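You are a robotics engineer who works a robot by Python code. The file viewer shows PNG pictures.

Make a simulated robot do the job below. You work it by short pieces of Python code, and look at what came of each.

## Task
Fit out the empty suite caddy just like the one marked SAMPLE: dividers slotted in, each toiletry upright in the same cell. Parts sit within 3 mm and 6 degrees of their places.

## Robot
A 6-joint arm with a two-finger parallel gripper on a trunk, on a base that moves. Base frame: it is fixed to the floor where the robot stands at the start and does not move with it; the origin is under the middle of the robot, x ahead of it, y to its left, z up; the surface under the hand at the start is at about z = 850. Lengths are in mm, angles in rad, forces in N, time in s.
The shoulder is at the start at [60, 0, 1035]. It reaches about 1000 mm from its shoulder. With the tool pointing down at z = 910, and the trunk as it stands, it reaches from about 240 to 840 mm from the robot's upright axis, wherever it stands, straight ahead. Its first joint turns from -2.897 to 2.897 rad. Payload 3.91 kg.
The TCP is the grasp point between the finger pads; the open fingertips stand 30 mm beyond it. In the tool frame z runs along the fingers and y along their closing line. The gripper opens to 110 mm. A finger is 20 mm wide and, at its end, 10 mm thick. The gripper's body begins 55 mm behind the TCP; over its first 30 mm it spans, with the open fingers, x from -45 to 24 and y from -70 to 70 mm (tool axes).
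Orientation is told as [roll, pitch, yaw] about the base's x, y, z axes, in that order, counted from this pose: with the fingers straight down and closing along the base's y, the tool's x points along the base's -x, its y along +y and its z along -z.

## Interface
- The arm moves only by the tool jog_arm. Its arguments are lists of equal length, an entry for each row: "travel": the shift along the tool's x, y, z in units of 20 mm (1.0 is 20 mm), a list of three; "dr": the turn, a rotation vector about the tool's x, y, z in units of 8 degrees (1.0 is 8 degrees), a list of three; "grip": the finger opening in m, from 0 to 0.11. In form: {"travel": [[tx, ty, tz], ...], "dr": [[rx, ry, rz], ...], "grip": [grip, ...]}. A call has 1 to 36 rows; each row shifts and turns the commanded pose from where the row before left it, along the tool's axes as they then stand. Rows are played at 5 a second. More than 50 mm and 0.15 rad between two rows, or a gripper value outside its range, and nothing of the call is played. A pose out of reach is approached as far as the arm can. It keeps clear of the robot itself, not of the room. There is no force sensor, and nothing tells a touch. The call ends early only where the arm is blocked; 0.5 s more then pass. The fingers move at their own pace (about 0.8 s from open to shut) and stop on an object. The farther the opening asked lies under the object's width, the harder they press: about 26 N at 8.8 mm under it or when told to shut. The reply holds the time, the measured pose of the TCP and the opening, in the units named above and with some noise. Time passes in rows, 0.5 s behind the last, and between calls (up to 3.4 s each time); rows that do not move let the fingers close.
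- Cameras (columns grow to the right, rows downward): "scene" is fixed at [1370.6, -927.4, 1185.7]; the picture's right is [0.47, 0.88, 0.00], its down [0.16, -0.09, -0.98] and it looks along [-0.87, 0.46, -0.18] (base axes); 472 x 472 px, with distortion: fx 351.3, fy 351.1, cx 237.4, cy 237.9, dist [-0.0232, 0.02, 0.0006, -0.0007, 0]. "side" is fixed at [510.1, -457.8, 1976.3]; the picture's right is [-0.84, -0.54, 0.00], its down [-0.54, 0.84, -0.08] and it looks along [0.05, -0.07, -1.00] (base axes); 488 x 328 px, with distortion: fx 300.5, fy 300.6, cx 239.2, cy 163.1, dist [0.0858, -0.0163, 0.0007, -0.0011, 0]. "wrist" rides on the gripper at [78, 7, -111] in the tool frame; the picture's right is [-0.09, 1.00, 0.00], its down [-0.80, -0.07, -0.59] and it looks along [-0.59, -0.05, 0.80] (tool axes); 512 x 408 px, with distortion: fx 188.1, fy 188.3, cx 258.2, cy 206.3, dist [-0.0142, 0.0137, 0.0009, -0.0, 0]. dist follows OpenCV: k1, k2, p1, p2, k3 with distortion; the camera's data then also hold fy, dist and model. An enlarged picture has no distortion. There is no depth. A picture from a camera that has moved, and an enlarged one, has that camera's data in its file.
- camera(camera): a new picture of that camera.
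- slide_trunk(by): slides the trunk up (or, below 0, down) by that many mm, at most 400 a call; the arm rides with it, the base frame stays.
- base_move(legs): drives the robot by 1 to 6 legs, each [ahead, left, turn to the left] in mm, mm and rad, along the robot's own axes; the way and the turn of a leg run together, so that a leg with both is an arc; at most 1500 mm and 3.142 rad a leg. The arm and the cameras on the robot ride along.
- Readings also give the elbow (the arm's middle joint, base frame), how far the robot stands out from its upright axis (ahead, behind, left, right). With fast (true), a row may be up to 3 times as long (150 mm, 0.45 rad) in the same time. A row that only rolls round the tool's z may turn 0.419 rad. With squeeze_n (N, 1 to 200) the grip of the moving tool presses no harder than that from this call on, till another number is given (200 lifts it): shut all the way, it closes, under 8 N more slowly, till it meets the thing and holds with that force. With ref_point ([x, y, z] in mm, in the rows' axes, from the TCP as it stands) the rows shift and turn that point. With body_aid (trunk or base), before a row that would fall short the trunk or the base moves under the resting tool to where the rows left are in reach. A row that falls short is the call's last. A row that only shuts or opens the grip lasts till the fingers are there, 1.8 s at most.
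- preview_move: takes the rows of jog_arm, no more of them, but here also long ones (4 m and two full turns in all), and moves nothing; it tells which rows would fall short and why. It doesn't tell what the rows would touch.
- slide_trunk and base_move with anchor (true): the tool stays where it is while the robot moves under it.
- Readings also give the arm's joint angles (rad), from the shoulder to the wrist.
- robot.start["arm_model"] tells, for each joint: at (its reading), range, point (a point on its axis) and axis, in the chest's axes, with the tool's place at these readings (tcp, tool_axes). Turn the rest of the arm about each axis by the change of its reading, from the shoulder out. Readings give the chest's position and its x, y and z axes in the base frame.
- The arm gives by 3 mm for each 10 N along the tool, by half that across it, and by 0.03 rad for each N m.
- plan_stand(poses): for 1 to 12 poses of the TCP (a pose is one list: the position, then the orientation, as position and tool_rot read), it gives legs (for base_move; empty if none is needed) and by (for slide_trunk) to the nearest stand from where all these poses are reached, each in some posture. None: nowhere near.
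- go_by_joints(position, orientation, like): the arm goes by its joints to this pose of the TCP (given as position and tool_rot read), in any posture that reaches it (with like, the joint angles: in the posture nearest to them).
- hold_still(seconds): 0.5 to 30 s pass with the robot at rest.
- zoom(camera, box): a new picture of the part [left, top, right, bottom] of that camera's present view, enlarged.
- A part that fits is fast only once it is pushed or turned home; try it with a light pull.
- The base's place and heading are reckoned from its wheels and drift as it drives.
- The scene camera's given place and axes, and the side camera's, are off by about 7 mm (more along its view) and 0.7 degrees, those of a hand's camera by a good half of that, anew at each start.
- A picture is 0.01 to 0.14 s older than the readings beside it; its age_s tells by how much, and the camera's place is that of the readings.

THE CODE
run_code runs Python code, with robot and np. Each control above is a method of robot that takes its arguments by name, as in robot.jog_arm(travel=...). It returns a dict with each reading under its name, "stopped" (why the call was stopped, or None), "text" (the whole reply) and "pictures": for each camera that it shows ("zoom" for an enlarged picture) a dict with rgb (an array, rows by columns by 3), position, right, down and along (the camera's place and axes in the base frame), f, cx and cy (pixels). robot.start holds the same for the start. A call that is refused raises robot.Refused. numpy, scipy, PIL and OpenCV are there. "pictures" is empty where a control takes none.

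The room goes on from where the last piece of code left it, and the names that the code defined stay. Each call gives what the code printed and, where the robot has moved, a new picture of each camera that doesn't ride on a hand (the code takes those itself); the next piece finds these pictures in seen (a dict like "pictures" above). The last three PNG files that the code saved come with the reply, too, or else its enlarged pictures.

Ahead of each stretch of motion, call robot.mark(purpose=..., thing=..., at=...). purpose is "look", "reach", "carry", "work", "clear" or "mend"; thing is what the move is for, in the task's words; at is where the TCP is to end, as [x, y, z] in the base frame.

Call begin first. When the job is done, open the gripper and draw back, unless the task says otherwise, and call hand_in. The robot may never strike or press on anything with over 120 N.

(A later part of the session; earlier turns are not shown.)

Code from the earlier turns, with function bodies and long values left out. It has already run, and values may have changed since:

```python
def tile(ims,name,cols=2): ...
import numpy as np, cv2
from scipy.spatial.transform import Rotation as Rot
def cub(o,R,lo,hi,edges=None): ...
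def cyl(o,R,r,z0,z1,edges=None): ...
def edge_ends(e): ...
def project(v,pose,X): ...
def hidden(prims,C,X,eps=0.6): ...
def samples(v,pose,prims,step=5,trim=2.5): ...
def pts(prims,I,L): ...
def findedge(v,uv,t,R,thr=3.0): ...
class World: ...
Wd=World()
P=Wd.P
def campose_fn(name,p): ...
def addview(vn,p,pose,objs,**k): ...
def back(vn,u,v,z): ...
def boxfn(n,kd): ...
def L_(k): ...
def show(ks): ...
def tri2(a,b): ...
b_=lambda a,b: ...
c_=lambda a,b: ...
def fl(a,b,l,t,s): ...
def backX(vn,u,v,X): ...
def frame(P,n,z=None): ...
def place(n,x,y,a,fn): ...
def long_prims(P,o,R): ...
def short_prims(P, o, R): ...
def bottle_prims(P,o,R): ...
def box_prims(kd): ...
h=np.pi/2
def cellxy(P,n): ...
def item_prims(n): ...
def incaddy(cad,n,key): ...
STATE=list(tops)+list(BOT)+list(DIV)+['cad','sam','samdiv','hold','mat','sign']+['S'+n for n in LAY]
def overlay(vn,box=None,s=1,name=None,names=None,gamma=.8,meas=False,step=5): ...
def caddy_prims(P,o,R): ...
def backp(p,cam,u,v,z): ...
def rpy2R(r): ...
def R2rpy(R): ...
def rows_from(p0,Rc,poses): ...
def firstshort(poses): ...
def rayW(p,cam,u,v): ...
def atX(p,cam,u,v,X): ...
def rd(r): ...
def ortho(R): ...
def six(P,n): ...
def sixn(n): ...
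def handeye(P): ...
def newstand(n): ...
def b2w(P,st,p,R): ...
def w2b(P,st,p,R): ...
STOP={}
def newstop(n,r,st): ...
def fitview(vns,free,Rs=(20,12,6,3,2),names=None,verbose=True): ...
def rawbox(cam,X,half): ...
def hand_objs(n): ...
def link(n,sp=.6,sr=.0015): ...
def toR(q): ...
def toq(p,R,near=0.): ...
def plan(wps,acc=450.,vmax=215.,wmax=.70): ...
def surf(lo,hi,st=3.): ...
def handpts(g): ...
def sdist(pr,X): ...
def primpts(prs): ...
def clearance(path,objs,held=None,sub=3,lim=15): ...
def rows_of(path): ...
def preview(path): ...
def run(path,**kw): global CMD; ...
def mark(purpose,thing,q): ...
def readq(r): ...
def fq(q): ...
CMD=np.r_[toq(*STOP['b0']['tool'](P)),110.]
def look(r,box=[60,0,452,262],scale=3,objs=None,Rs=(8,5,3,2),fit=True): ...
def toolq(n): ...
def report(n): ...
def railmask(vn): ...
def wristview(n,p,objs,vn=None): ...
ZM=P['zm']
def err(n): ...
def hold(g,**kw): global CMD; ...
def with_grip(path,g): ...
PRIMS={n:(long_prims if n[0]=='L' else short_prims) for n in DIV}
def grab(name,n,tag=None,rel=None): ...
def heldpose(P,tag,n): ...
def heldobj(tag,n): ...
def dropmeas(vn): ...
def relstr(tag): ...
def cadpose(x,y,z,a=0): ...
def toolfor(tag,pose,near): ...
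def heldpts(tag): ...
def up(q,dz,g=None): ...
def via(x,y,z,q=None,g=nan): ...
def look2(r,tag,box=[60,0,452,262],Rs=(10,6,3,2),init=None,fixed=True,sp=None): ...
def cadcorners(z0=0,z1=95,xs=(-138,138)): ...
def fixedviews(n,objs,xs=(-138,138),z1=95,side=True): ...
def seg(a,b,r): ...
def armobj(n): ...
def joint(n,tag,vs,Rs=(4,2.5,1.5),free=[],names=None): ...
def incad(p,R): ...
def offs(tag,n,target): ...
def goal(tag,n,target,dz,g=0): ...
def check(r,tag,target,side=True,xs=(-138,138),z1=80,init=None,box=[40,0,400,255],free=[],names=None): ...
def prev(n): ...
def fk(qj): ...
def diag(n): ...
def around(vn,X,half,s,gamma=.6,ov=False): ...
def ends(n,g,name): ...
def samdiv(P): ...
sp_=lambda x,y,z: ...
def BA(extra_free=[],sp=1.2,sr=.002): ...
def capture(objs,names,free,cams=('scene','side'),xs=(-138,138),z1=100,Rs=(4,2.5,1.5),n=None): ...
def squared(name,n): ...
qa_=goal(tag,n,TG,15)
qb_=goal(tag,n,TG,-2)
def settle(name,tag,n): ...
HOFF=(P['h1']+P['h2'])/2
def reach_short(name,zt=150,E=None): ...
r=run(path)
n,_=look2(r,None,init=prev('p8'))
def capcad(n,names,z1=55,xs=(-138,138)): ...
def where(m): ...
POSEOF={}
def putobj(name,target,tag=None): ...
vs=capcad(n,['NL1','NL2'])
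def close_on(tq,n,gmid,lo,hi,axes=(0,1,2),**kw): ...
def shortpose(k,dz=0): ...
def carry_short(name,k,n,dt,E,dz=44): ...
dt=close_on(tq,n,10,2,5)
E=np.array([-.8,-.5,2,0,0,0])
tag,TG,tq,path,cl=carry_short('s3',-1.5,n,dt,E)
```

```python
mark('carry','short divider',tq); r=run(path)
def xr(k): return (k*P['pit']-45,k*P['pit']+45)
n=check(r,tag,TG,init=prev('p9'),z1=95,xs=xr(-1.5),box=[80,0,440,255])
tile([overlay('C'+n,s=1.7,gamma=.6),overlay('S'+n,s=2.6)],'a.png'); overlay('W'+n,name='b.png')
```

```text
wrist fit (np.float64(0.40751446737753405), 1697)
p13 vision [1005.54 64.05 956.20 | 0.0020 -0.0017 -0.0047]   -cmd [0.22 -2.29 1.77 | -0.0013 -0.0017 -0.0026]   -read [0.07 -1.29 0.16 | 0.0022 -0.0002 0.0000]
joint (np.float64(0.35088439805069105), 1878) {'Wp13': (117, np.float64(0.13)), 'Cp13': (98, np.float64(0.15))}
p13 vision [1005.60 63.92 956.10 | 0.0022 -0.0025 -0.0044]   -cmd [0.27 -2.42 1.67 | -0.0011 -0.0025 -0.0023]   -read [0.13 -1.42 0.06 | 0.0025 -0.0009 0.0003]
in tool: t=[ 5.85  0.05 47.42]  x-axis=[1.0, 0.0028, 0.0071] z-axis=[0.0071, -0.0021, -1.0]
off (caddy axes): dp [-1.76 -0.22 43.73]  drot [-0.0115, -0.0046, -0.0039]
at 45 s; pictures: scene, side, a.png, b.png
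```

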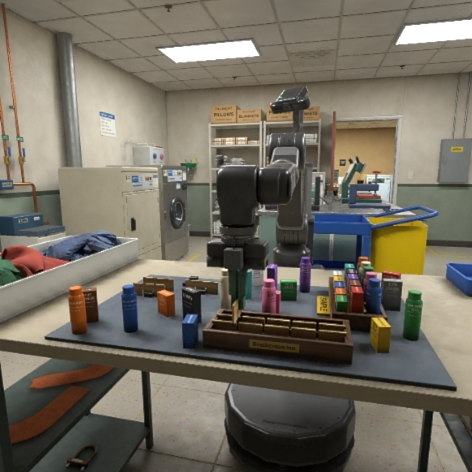

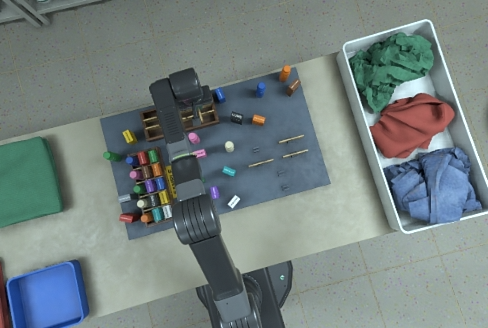

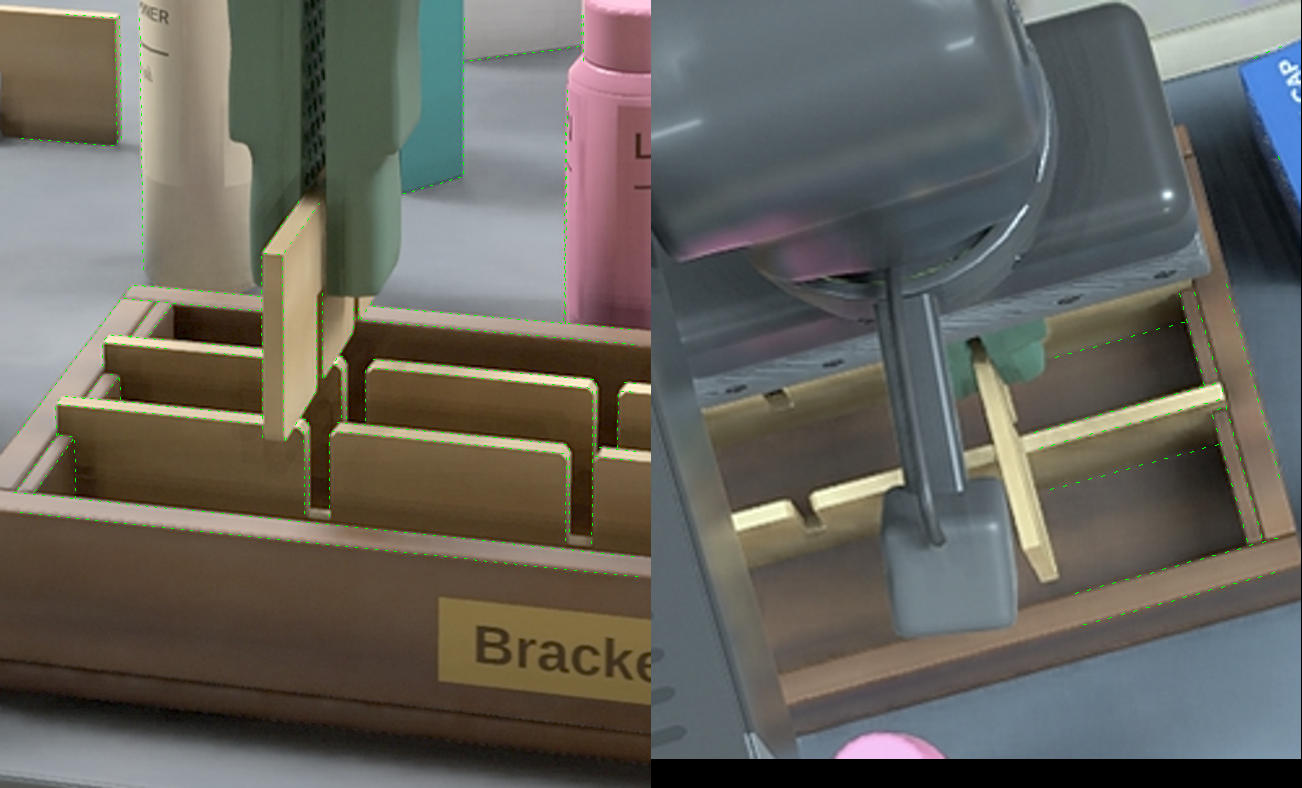

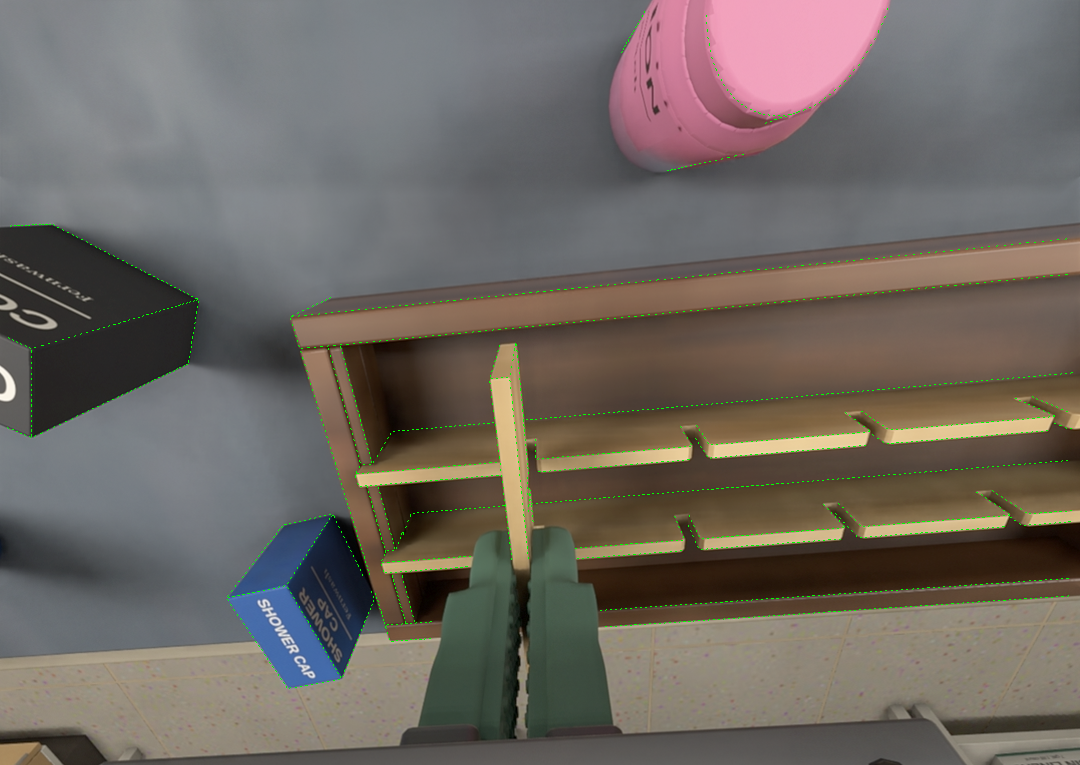

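```python
qb_=goal(tag,n,TG,37.3); qb_[1]-=.6; qb_[4:6]=CMD[4:6]+.6*(qb_[4:6]-CMD[4:6])
path=plan([(CMD,0,0),(qb_,0,14)]); print(len(path))
r=run(path)
n=check(r,tag,TG,init=prev(n),z1=90,xs=xr(-1.5),box=[80,0,440,255],side=False)
tile([overlay('C'+n,s=1.7,gamma=.6),overlay('W'+n,[350,280,750,680],2)],'a.png')
```

```text
5
wrist fit (np.float64(0.42750483186237626), 1719)
p14 vision [1005.33 64.03 949.75 | 0.0020 -0.0009 0.0052]   -cmd [-0.31 -3.72 1.82 | -0.0052 -0.0037 0.0005]   -read [0.89 -0.81 -0.37 | 0.0022 -0.0024 0.0010]
joint (np.float64(0.38026721648834877), 1871) {'Wp14': (117, np.float64(0.15)), 'Cp14': (96, np.float64(0.12))}
p14 vision [1005.42 63.99 949.65 | 0.0020 -0.0009 0.0060]   -cmd [-0.22 -3.76 1.72 | -0.0052 -0.0037 0.0012]   -read [0.98 -0.86 -0.46 | 0.0022 -0.0024 0.0017]
in tool: t=[ 5.78  0.03 47.56]  x-axis=[1.0, 0.0029, 0.0079] z-axis=[0.0079, -0.0023, -1.0]
off (caddy axes): dp [-1.78  0.38 37.2 ]  drot [-0.0019, -0.0032, -0.0042]
at 46 s; pictures: scene, side, a.png
```

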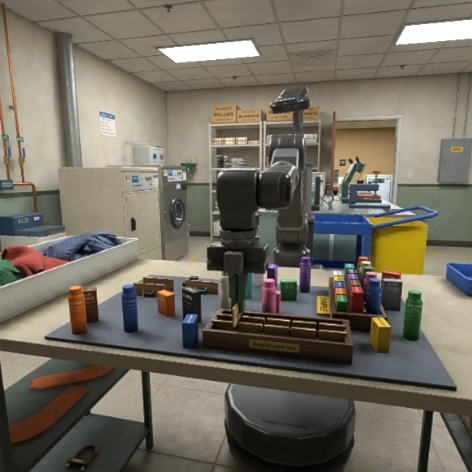

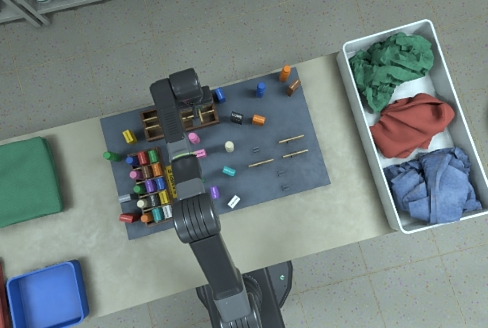

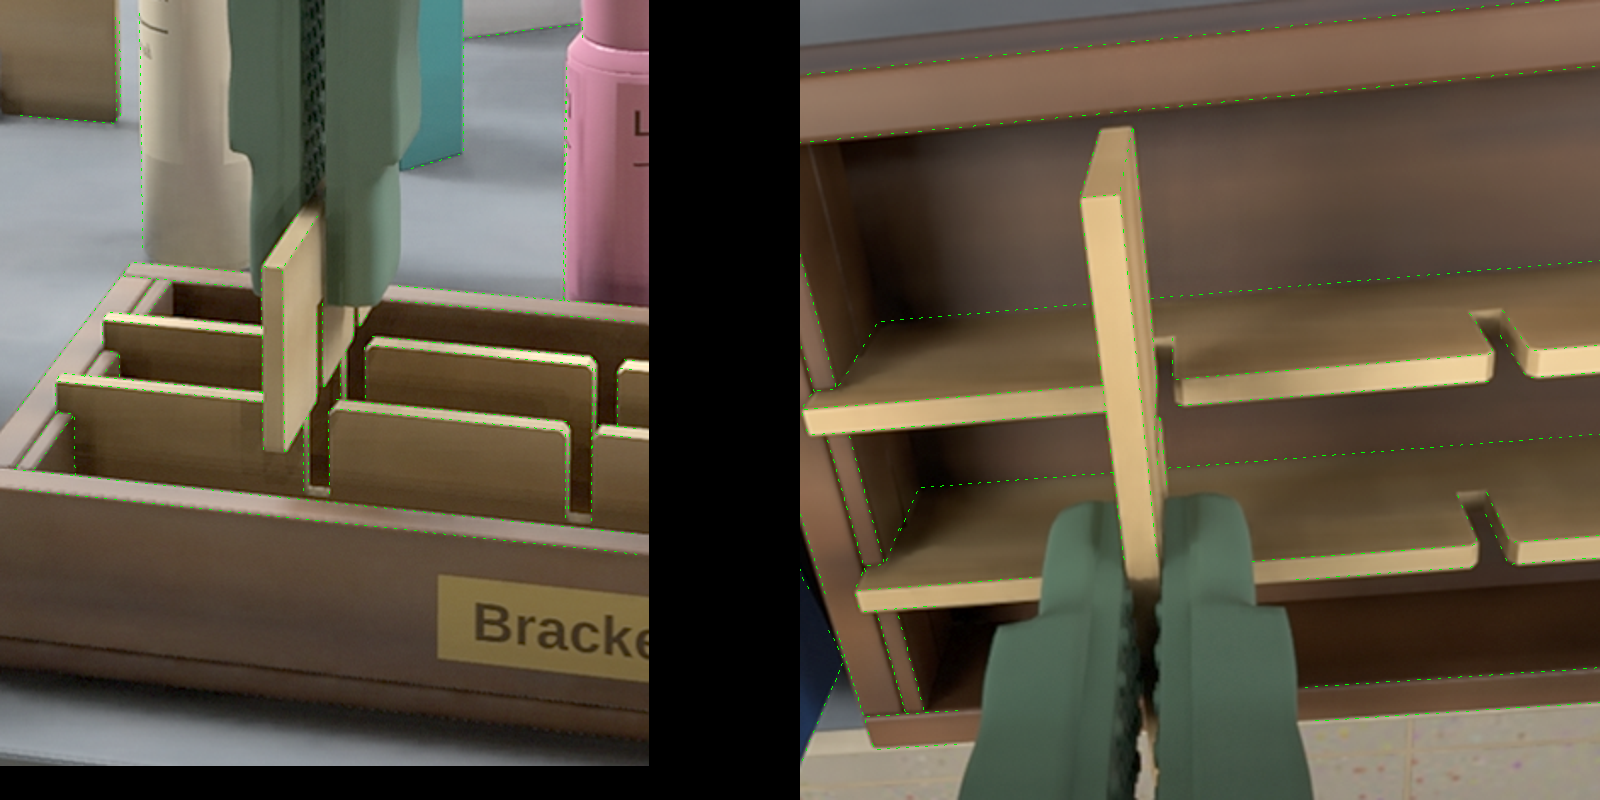

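```python
q=CMD.copy(); q[1]+=1.8; q[0]+=.2; q[2]-=.3
path=np.array([CMD,(CMD+q)/2,q]); r=run(path); print(r['joint angles'])
n=check(r,tag,TG,init=prev(n),z1=90,xs=xr(-1.5),box=[80,0,440,255],side=False)
```

```text
[-0.023, 1.035, 0.0, 0.63, -0.002, 1.48, 0.04]
wrist fit (np.float64(0.39325550326002995), 1701)
p15 vision [1005.31 66.65 948.74 | 0.0019 -0.0003 0.0066]   -cmd [-0.53 -2.89 1.11 | -0.0053 -0.0030 0.0018]   -read [-0.86 -0.49 -0.68 | 0.0021 -0.0018 0.0023]
joint (np.float64(0.37050711733283254), 1879) {'Wp15': (118, np.float64(0.15)), 'Cp15': (96, np.float64(0.15))}
p15 vision [1005.30 66.57 948.75 | 0.0023 -0.0011 0.0066]   -cmd [-0.55 -2.97 1.12 | -0.0049 -0.0039 0.0018]   -read [-0.87 -0.58 -0.67 | 0.0025 -0.0026 0.0023]
in tool: t=[ 5.75  0.05 47.51]  x-axis=[1.0, 0.0019, 0.009] z-axis=[0.009, -0.0023, -1.0]
off (caddy axes): dp [ 0.83  0.5  36.36]  drot [-0.0024, -0.0034, -0.003]
at 47 s; pictures: scene, side, 416_zoom.png, 417_zoom.png, 419_zoom.png
```

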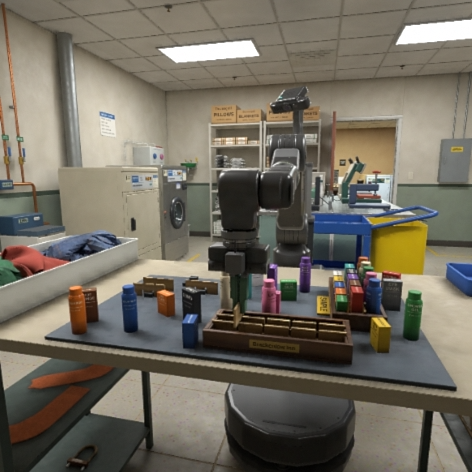

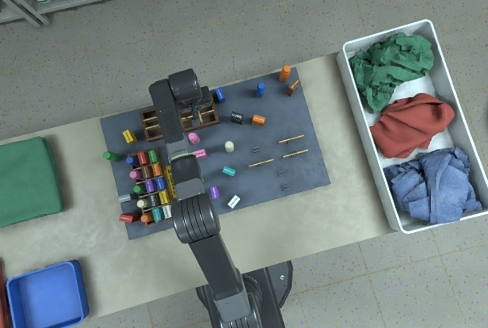

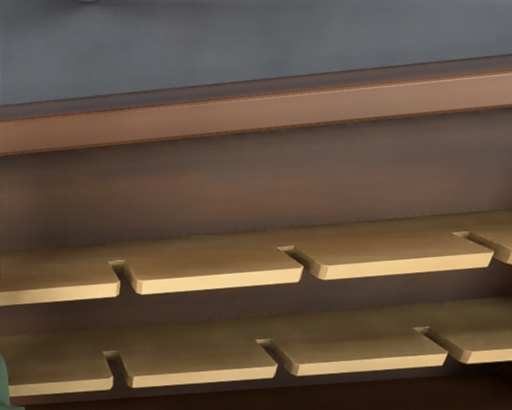

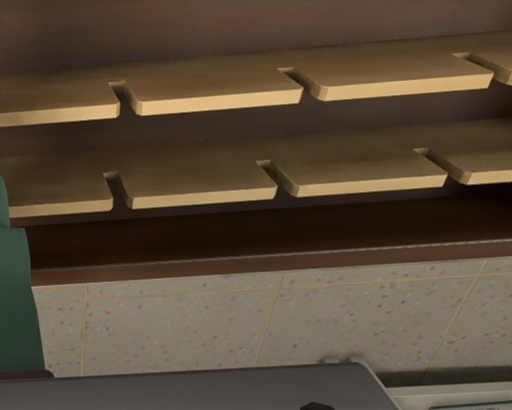

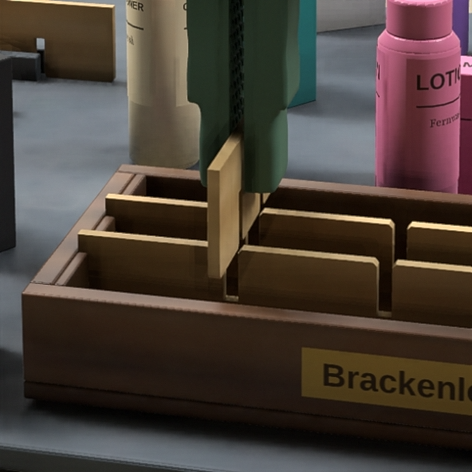

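```python
def insert(tag,n,TG,stage,final=-2,v1=16,v2=35,gain=.6):
    z0=readq(STOP[n]['r'])[2]; c0=CMD[2]; here=toolq(n)[2]-toolfor(tag,TG,CMD[3])[2]
    qa=goal(tag,n,TG,here-1.0); qa[:2]=CMD[:2]+gain*(qa[:2]-CMD[:2]); qa[3:6]=CMD[3:6]+.4*(qa[3:6]-CMD[3:6])
    qb=up(qa,stage-(here-1)); r=run(plan([(CMD,0,0),(qa,.4,8),(qb,0,v1)]))
    lag=(readq(r)[2]-z0)-(CMD[2]-c0); print('lag at stage',round(lag,1))
    if lag>4.5 or r['stopped']: return r,False
    r=run(plan([(CMD,0,0),(up(qb,final-stage),0,v2)])); print('lag at end',round((readq(r)[2]-z0)-(CMD[2]-c0),1))
    return r,True
r,ok=insert(tag,n,TG,24)
n=check(r,tag,TG,init=prev(n),z1=70,xs=xr(-1.5),box=[80,0,440,255],side=False)
tile([overlay('C'+n,s=1.7,gamma=.6),overlay('W'+n,[350,280,750,680],2)],'a.png')
```

```text
lag at stage -0.3
lag at end 2.0
wrist fit (np.float64(0.6808861449622797), 1631)
p16 vision [1005.07 65.68 913.64 | 0.0108 -0.0021 0.0042]   -cmd [-1.14 -3.47 4.38 | 0.0025 -0.0063 -0.0016]   -read [0.53 0.75 0.57 | 0.0001 -0.0026 -0.0011]
joint (np.float64(0.5446981810264719), 1670) {'Wp16': (94, np.float64(0.07)), 'Cp16': (28, np.float64(0.07))}
p16 vision [1005.13 65.78 913.67 | 0.0106 -0.0013 0.0062]   -cmd [-1.09 -3.37 4.41 | 0.0022 -0.0054 0.0005]   -read [0.58 0.85 0.60 | -0.0002 -0.0018 0.0010]
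in tool: t=[ 5.69  0.04 47.66]  x-axis=[1.0, 0.0026, 0.0094] z-axis=[0.0094, -0.0028, -1.0]
off (caddy axes): dp [-0.01  0.6   1.12]  drot [-0.0032, -0.0041, 0.0047]
at 49 s; pictures: scene, side, a.png
```

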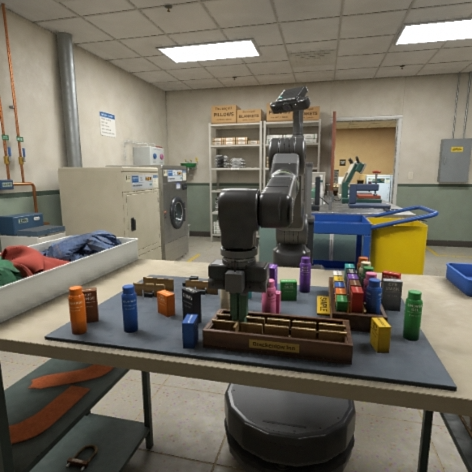

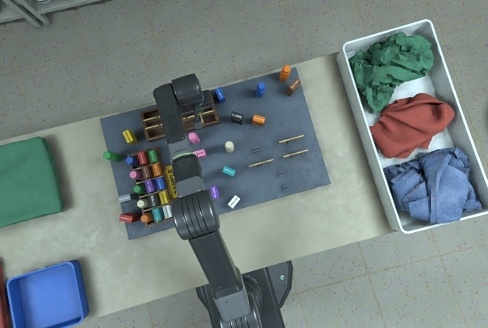

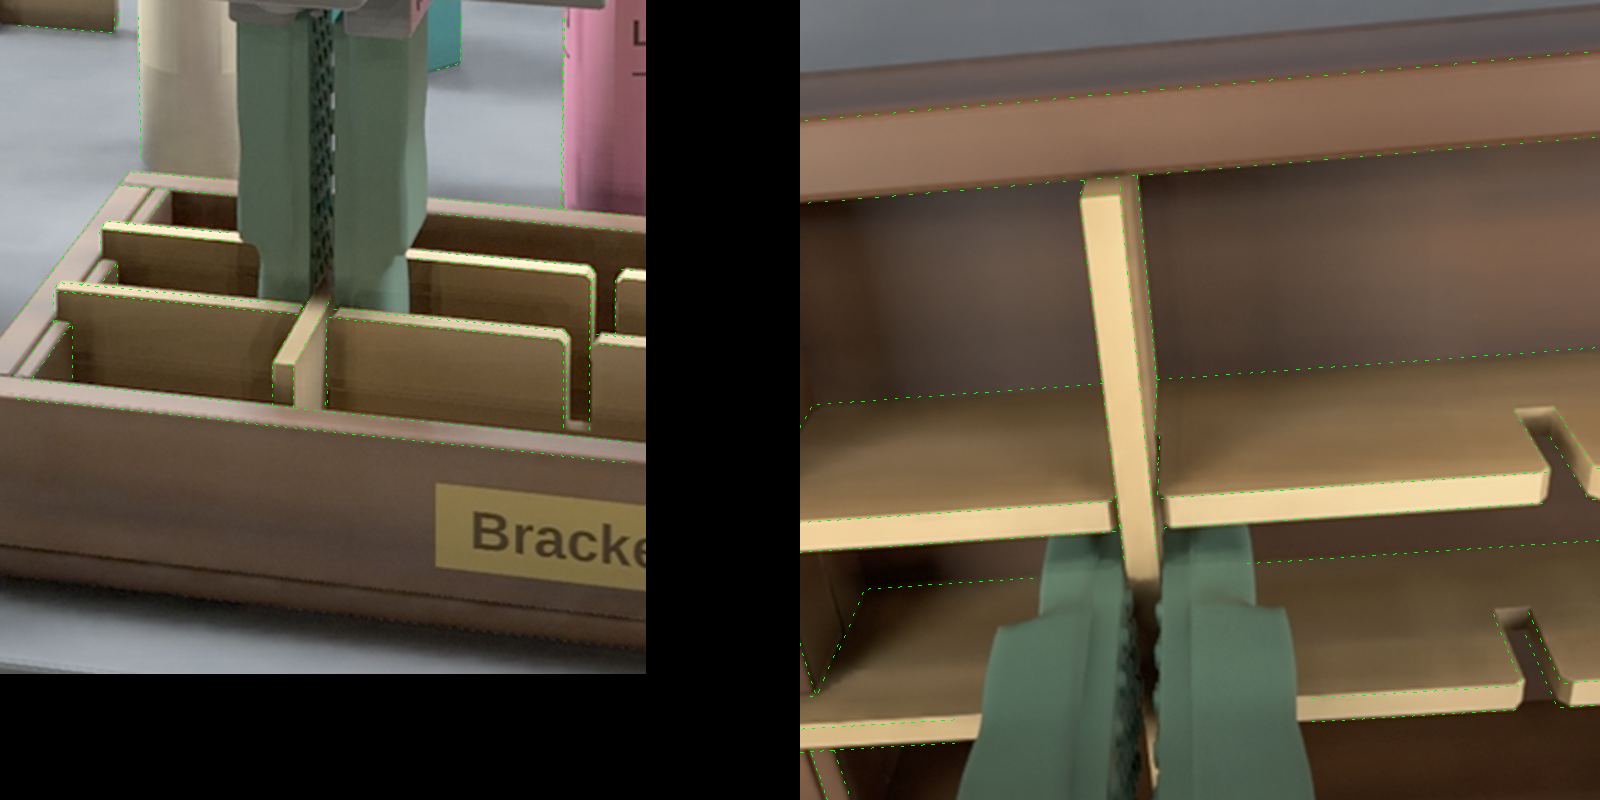

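```python
def release(g,press=0):
    q=up(CMD,-press); return run(with_grip(np.array([CMD,q]) if press else np.array([CMD]),g))
mark('clear','short divider',CMD); r=release(14,2.5); putobj('s3',shortpose(-1.5))
Er=np.array([-2.2,-1.9,0,0,-.001,.001])
tq,E,path=reach_short('s1',E=Er); cl=clearance(path+np.r_[err(n)[:2],2,0,0,0,0],STATE,lim=20); print(len(path),cl)
assert min(v[0] for v in cl.values())>1.5
mark('reach','short divider',tq); r=run(path)
n,_=look2(r,None,init=prev('p12')); print('target',fq(tq)); overlay('W'+n,name='a.png')
vs=capcad(n,['NL1','NL2','Ns3']); overlay(vs[0],s=1.6,name='b.png',gamma=.6)
```

```text
19 {('hand', 'NL1'): (2.0, 0.0), ('hand', 'NL2'): (4.5, 0.7), ('hand', 'Ns3'): (4.8, 1.3), ('hand', 's1'): (6.9, 16.3), ('hand', 'hold'): (8.0, 18.0), ('hand', 'cad'): (15.7, 0.0), ('hand', 'mat'): (19.5, 18.0)}
wrist fit (np.float64(0.24524999138178313), 805)
p17 vision [814.64 -235.60 905.98 | -1.5652 -0.0010 0.0045]   -cmd [-2.13 -2.89 1.55 | 0.0027 -0.0020 0.0055]   -read [-0.12 -1.80 -0.77 | 0.0001 0.0018 -0.0010]
target [814.57 -234.62 904.42 | -1.5678 0.0000 0.0000]
(np.float64(0.26043319437688506), 2730) caddy moved [-0.2543, -0.0802, -0.0023]
NL1 in caddy [ -0.34 -18.76   8.04] rot [ 0.16  0.   -0.09]
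NL2 in caddy [-0.57 11.9   8.08] rot [ 0.86  0.   -0.1 ]
Ns3 in caddy [-76.17   0.44   8.21] rot [ 0.02 -0.07 90.35]
at 55 s; pictures: scene, side, a.png, b.png
```

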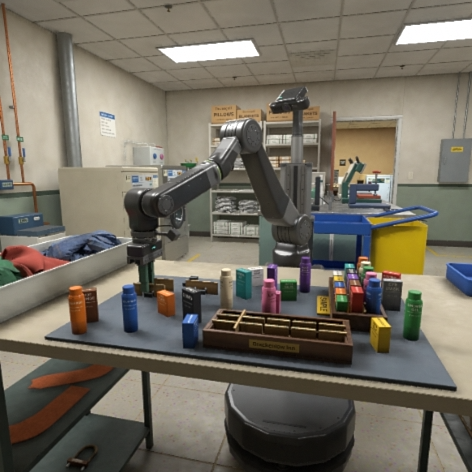

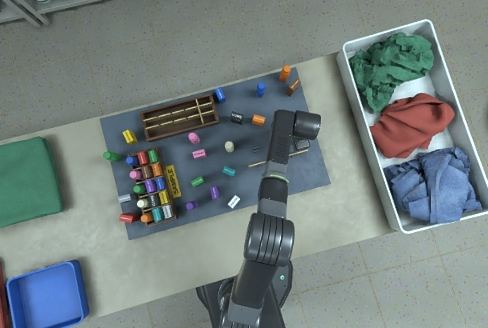

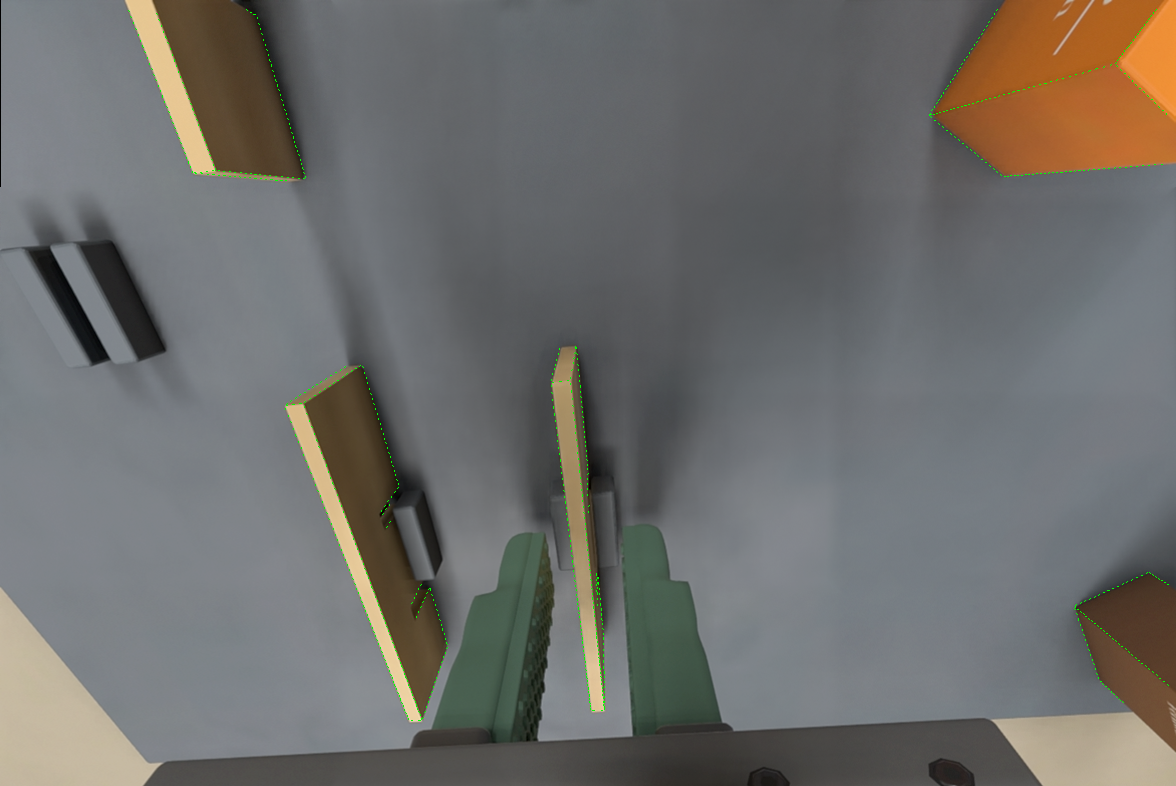

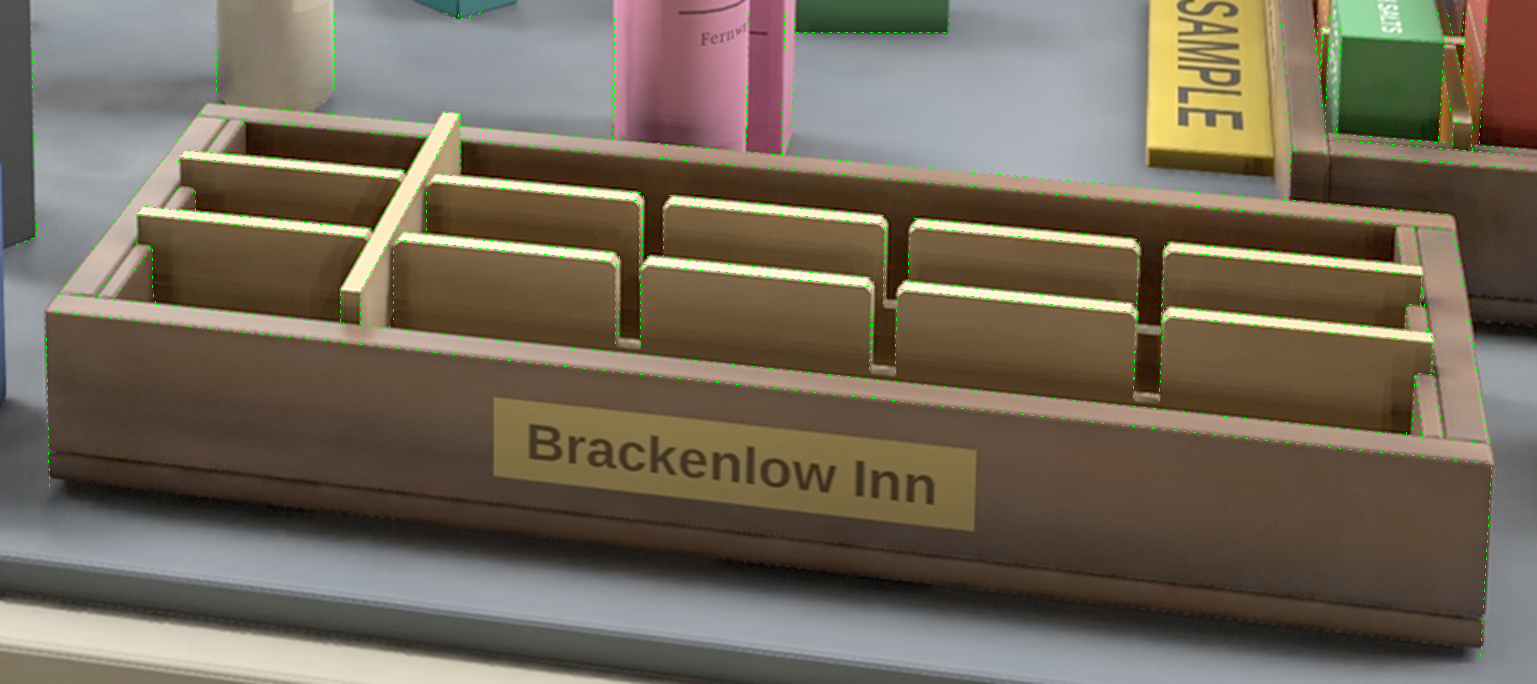

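```python
def shortpose(k,dz=0): return cadpose(k*P['pit']-.47,.3,8.1+dz,h)
dt=close_on(tq,n,10,2,5,axes=(0,1))
E=np.array([.1,-2.4,1.7,0,-.003,-.002]); tag,TG,tq,path,cl=carry_short('s1',-.5,n,dt,E,dz=41)
assert all(v[0]>3 for k,v in cl.items() if k[1] not in('hold','mat'))
mark('carry','short divider',tq); r=run(path)
n=check(r,tag,TG,init=prev('p13'),z1=95,xs=xr(-.5),box=[80,0,440,255],side=False)
tile([overlay('C'+n,s=1.7,gamma=.6),overlay('W'+n,[350,280,750,680],2)],'a.png')
```

```text
grip 2.8 shift [0. 0. 0.]
in tool: t=[ 4.91  0.   49.08]  x-axis=[1.0, 0.0, 0.0045] z-axis=[0.0045, 0.0, -1.0]
18 {('held', 'hold'): (-2.5, 0.0), ('held', 'mat'): (-0.2, 0.0), ('held', 'NL1'): (5.2, 17.0), ('held', 'NL2'): (5.2, 17.0), ('hand', 'hold'): (7.6, 0.0), ('held', 'cad'): (11.5, 17.0), ('hand', 'mat'): (19.1, 0.0)}
wrist fit (np.float64(0.4095203324516449), 2105)
p18 vision [1002.31 116.54 954.49 | 0.0022 0.0027 0.0081]   -cmd [-1.82 -2.02 1.11 | 0.0012 -0.0003 0.0016]   -read [0.20 -0.11 -0.47 | 0.0015 -0.0008 0.0019]
joint (np.float64(0.34324913006634356), 2243) {'Wp18': (114, np.float64(0.07)), 'Cp18': (108, np.float64(0.12))}
p18 vision [1002.31 116.54 954.49 | 0.0022 0.0027 0.0080]   -cmd [-1.82 -2.02 1.11 | 0.0012 -0.0003 0.0015]   -read [0.20 -0.12 -0.47 | 0.0014 -0.0008 0.0018]
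in tool: t=[ 4.04  0.07 49.87]  x-axis=[1.0, 0.0017, 0.0063] z-axis=[0.0063, -0.0023, -1.0]
off (caddy axes): dp [ 0.31  1.23 39.63]  drot [0.0018, 0.0004, -0.0005]
at 60 s; pictures: scene, side, a.png
```

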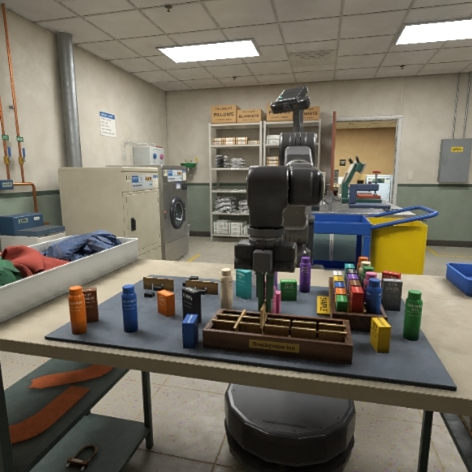

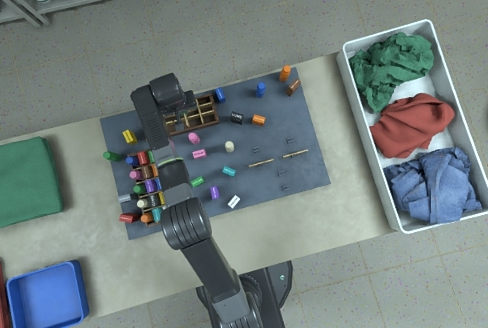

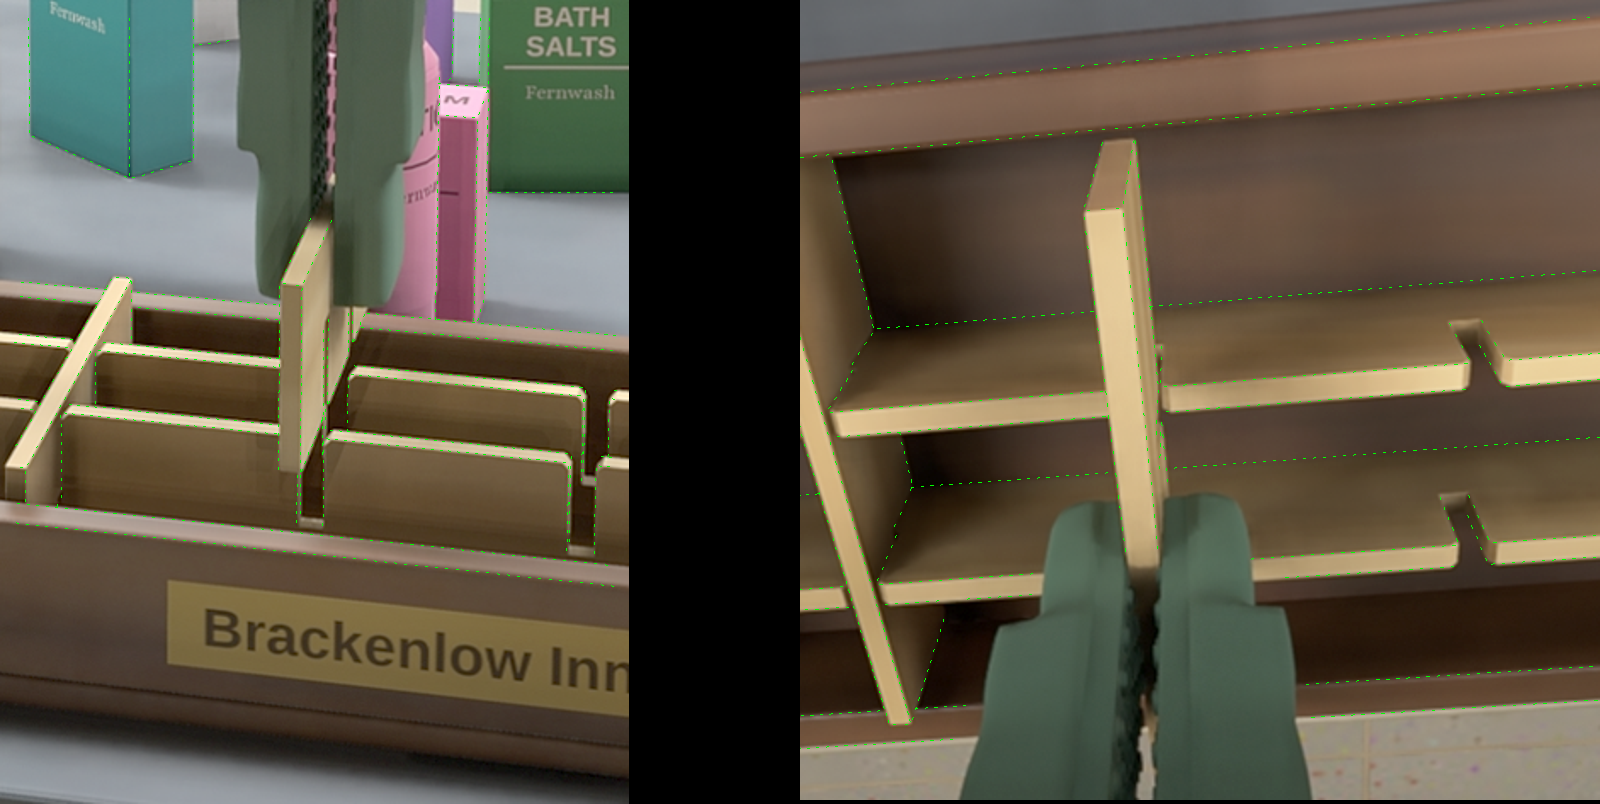

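```python
r,ok=insert(tag,n,TG,25,final=-3.5,gain=.65)
n=check(r,tag,TG,init=prev(n),z1=70,xs=xr(-.5),box=[80,0,440,255],side=False)
tile([overlay('C'+n,s=1.7,gamma=.6),overlay('W'+n,[350,280,750,680],2)],'a.png')
```

```text
lag at stage 0.4
lag at end 3.4
wrist fit (np.float64(0.4831262780441351), 1993)
p19 vision [1003.13 115.66 914.76 | 0.0032 -0.0001 0.0029]   -cmd [-1.75 -2.69 4.51 | 0.0020 -0.0029 -0.0029]   -read [-0.50 -0.84 -0.44 | 0.0024 -0.0005 -0.0014]
joint (np.float64(0.4358419141460525), 2023) {'Wp19': (88, np.float64(0.09)), 'Cp19': (27, np.float64(0.04))}
p19 vision [1003.12 115.66 914.77 | 0.0032 -0.0002 0.0029]   -cmd [-1.75 -2.70 4.52 | 0.0020 -0.0030 -0.0029]   -read [-0.50 -0.85 -0.43 | 0.0024 -0.0007 -0.0014]
in tool: t=[ 4.01  0.02 50.13]  x-axis=[1.0, 0.0041, 0.0059] z-axis=[0.0059, -0.0029, -1.0]
off (caddy axes): dp [-0.49  0.14 -0.37]  drot [-0.0031, -0.0031, -0.002]
at 63 s; pictures: scene, side, a.png
```

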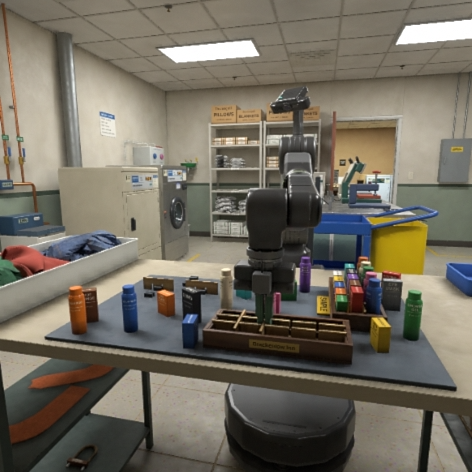

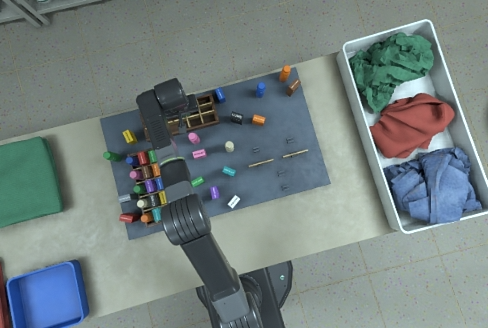

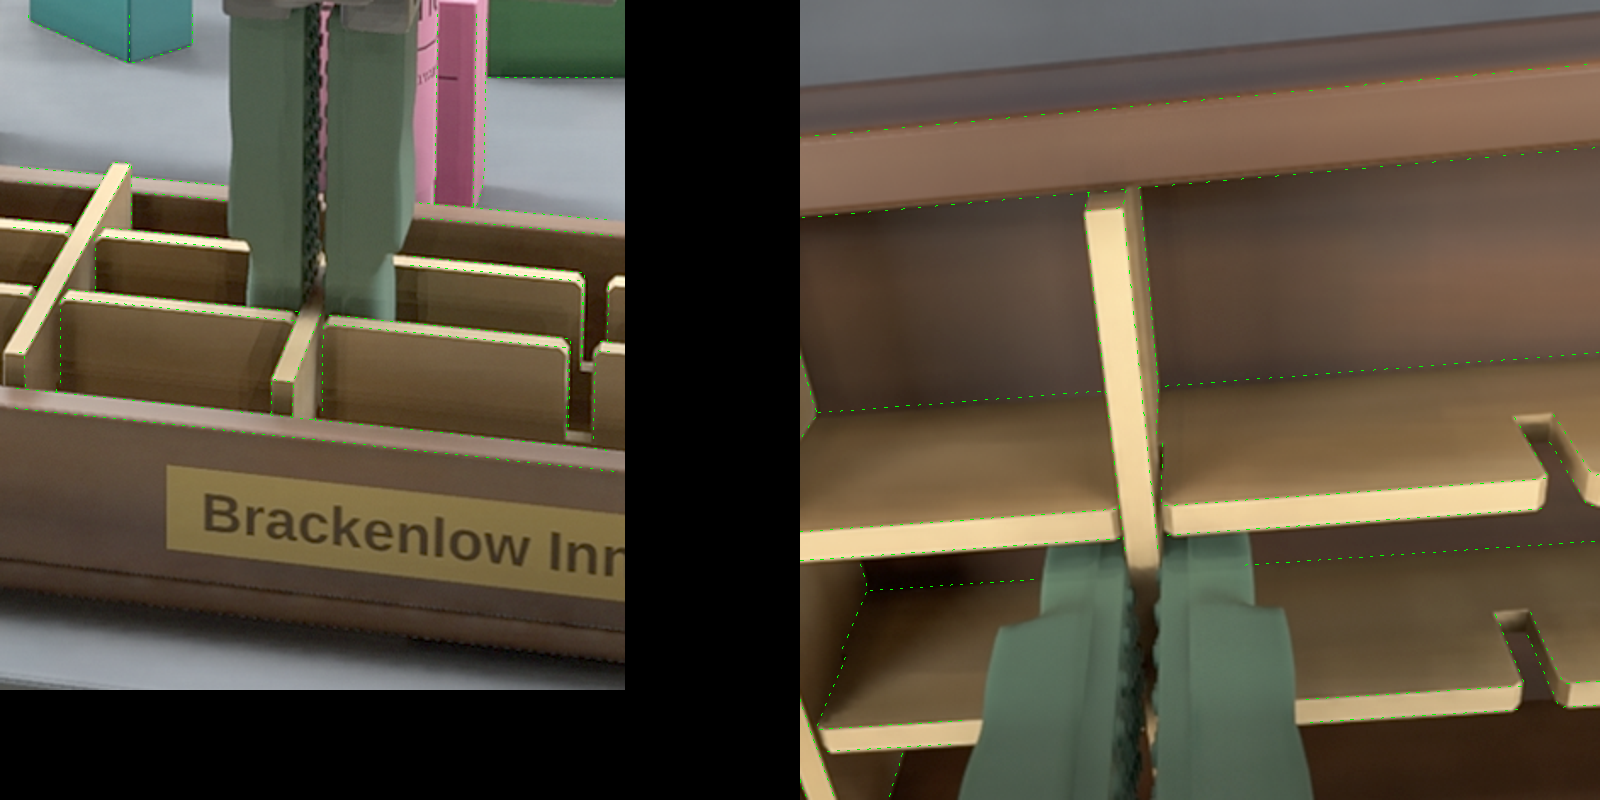

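```python
def next_short(done,k,name,En):
    global n,tq
    mark('clear','short divider',CMD); r=release(14); putobj(done,shortpose(k))
    tq,E,path=reach_short(name,E=En); cl=clearance(path+np.r_[err(n)[:2],2,0,0,0,0],STATE,lim=20); print(len(path),cl)
    assert min(v[0] for v in cl.values())>1.0
    mark('reach','short divider',tq); r=run(path)
    n,_=look2(r,None,init=prev('p12')); print('target',fq(tq)); overlay('W'+n,name='a.png')
    vs=capcad(n,[m for m in STATE if m[0]=='N']); overlay(vs[0],s=1.6,name='b.png',gamma=.6)
next_short('s1',-.5,'s4',np.array([-2.1,-2.1,.6,.001,-.001,.002]))
```

```text
19 {('hand', 'NL2'): (2.9, 1.3), ('hand', 'NL1'): (3.2, 0.7), ('hand', 'Ns1'): (4.4, 1.3), ('hand', 'hold'): (7.4, 18.0), ('hand', 's4'): (7.7, 18.0), ('hand', 'mat'): (18.9, 18.0), ('hand', 'cad'): (19.2, 0.0)}
wrist fit (np.float64(0.22691413522401885), 437)
p20 vision [757.94 -104.30 904.35 | -1.5704 -0.0019 0.0014]   -cmd [-3.13 -2.41 0.52 | -0.0013 -0.0029 0.0034]   -read [-0.23 -0.49 -0.92 | -0.0012 -0.0002 0.0019]
target [758.97 -104.00 904.42 | -1.5681 0.0000 0.0000]
(np.float64(0.25107749372291904), 2849) caddy moved [-0.0154, -0.0326, 0.0001]
NL1 in caddy [ -0.48 -19.12   8.06] rot [ 0.11 -0.01  0.01]
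NL2 in caddy [-0.53 11.21  8.08] rot [ 0.52 -0.01 -0.11]
Ns3 in caddy [-76.12  -0.01   8.2 ] rot [-0.   -0.09 90.27]
Ns1 in caddy [-26.07   0.11   8.16] rot [ 0.08 -0.16 89.87]
at 69 s; pictures: scene, side, a.png, b.png
```

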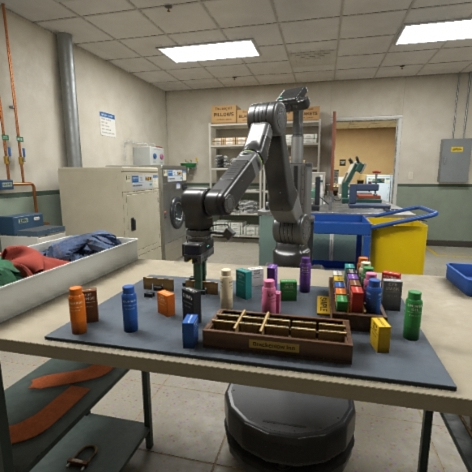

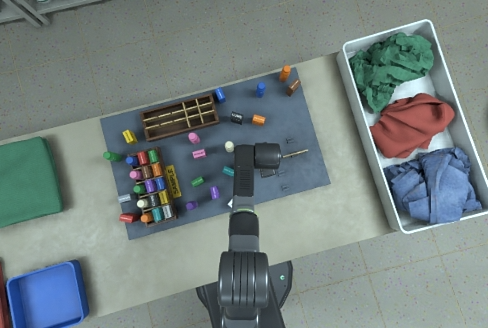

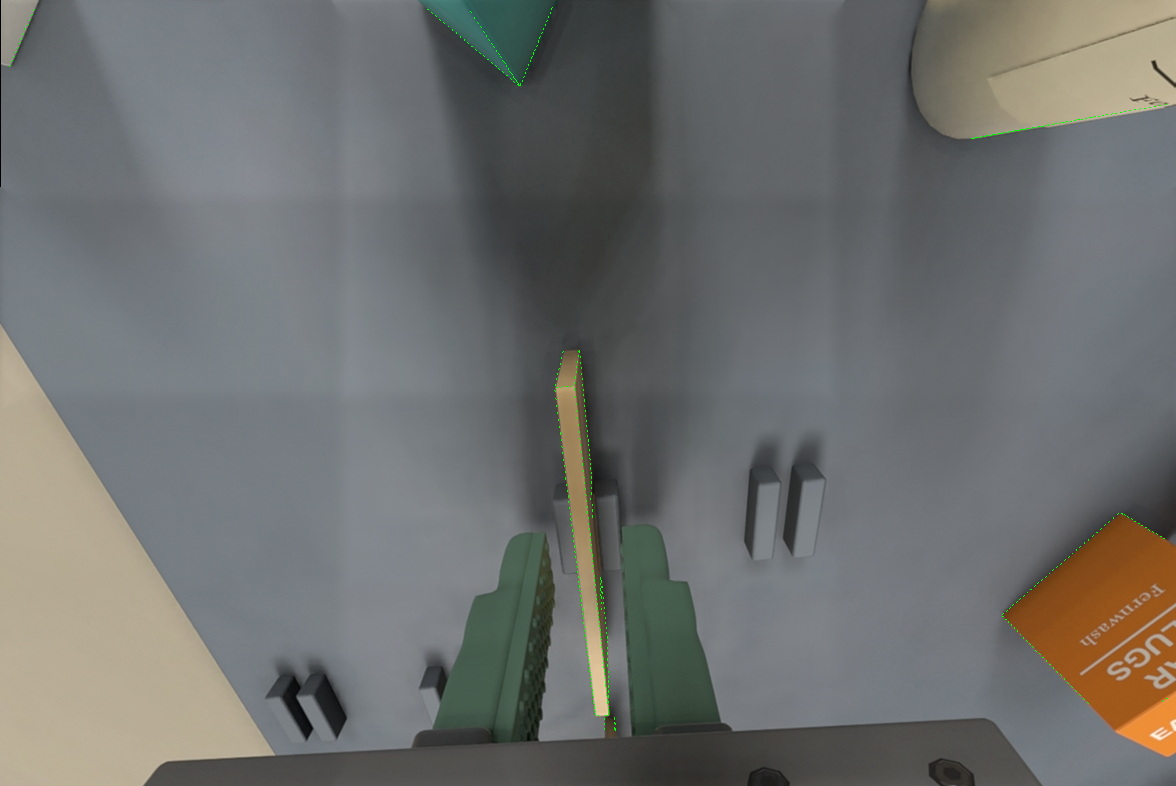

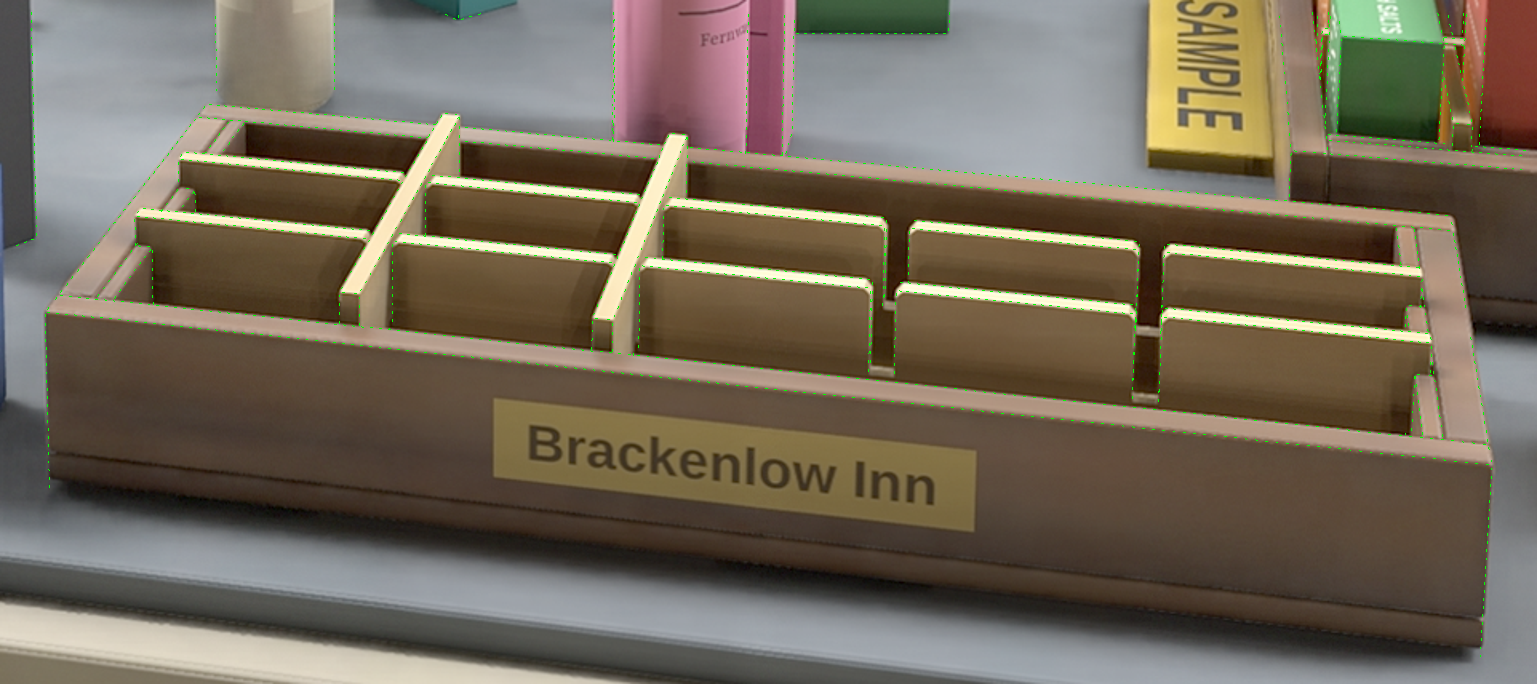

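```python
def shortpose(k,dz=0): return cadpose(k*P['pit']-.5,0.0,8.1+dz,h)
def short_over(name,k,E):
    global n,tag,TG,tq
    dt=close_on(tq,n,10,2,5,axes=(0,1))
    tag,TG,tq,path,cl=carry_short(name,k,n,dt,E,dz=41)
    assert all(v[0]>3 for kk,v in cl.items() if kk[1] not in('hold','mat'))
    mark('carry','short divider',tq); r=run(path)
    n=check(r,tag,TG,init=prev('p18'),z1=95,xs=xr(k),box=[80,0,440,255],side=False)
    tile([overlay('C'+n,s=1.7,gamma=.6),overlay('W'+n,[350,280,750,680],2)],'a.png')
short_over('s4',.5,np.array([-1.3,-2.3,1.4,.001,-.002,0]))
```

```text
grip 3.2 shift [ 0.  1. -0.]
in tool: t=[ 4.38  0.   47.43]  x-axis=[1.0, 0.0, 0.0014] z-axis=[0.0014, 0.0, -1.0]
18 {('held', 'hold'): (-1.8, 0.3), ('held', 'mat'): (0.7, 0.0), ('held', 'NL1'): (5.2, 17.0), ('held', 'NL2'): (5.2, 17.0), ('hand', 'hold'): (6.8, 0.0), ('held', 'cad'): (11.5, 17.0), ('hand', 'mat'): (18.3, 0.0)}
wrist fit (np.float64(0.390488788592326), 2408)
p21 vision [1004.81 166.59 952.89 | -0.0000 0.0004 0.0025]   -cmd [-0.27 -2.11 0.84 | -0.0001 -0.0016 0.0011]   -read [0.46 -0.94 -0.39 | 0.0012 0.0009 0.0012]
joint (np.float64(0.3314163460913701), 2510) {'Wp21': (110, np.float64(0.1)), 'Cp21': (103, np.float64(0.2))}
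p21 vision [1004.83 166.57 952.88 | 0.0001 0.0003 0.0027]   -cmd [-0.25 -2.13 0.83 | 0.0000 -0.0017 0.0013]   -read [0.48 -0.95 -0.40 | 0.0013 0.0008 0.0015]
in tool: t=[ 3.17  0.06 48.26]  x-axis=[1.0, 0.0015, 0.0078] z-axis=[0.0078, -0.0027, -1.0]
off (caddy axes): dp [ 0.21 -2.19 39.61]  drot [-0.0051, -0.0024, -0.0024]
at 74 s; pictures: scene, side, a.png
```

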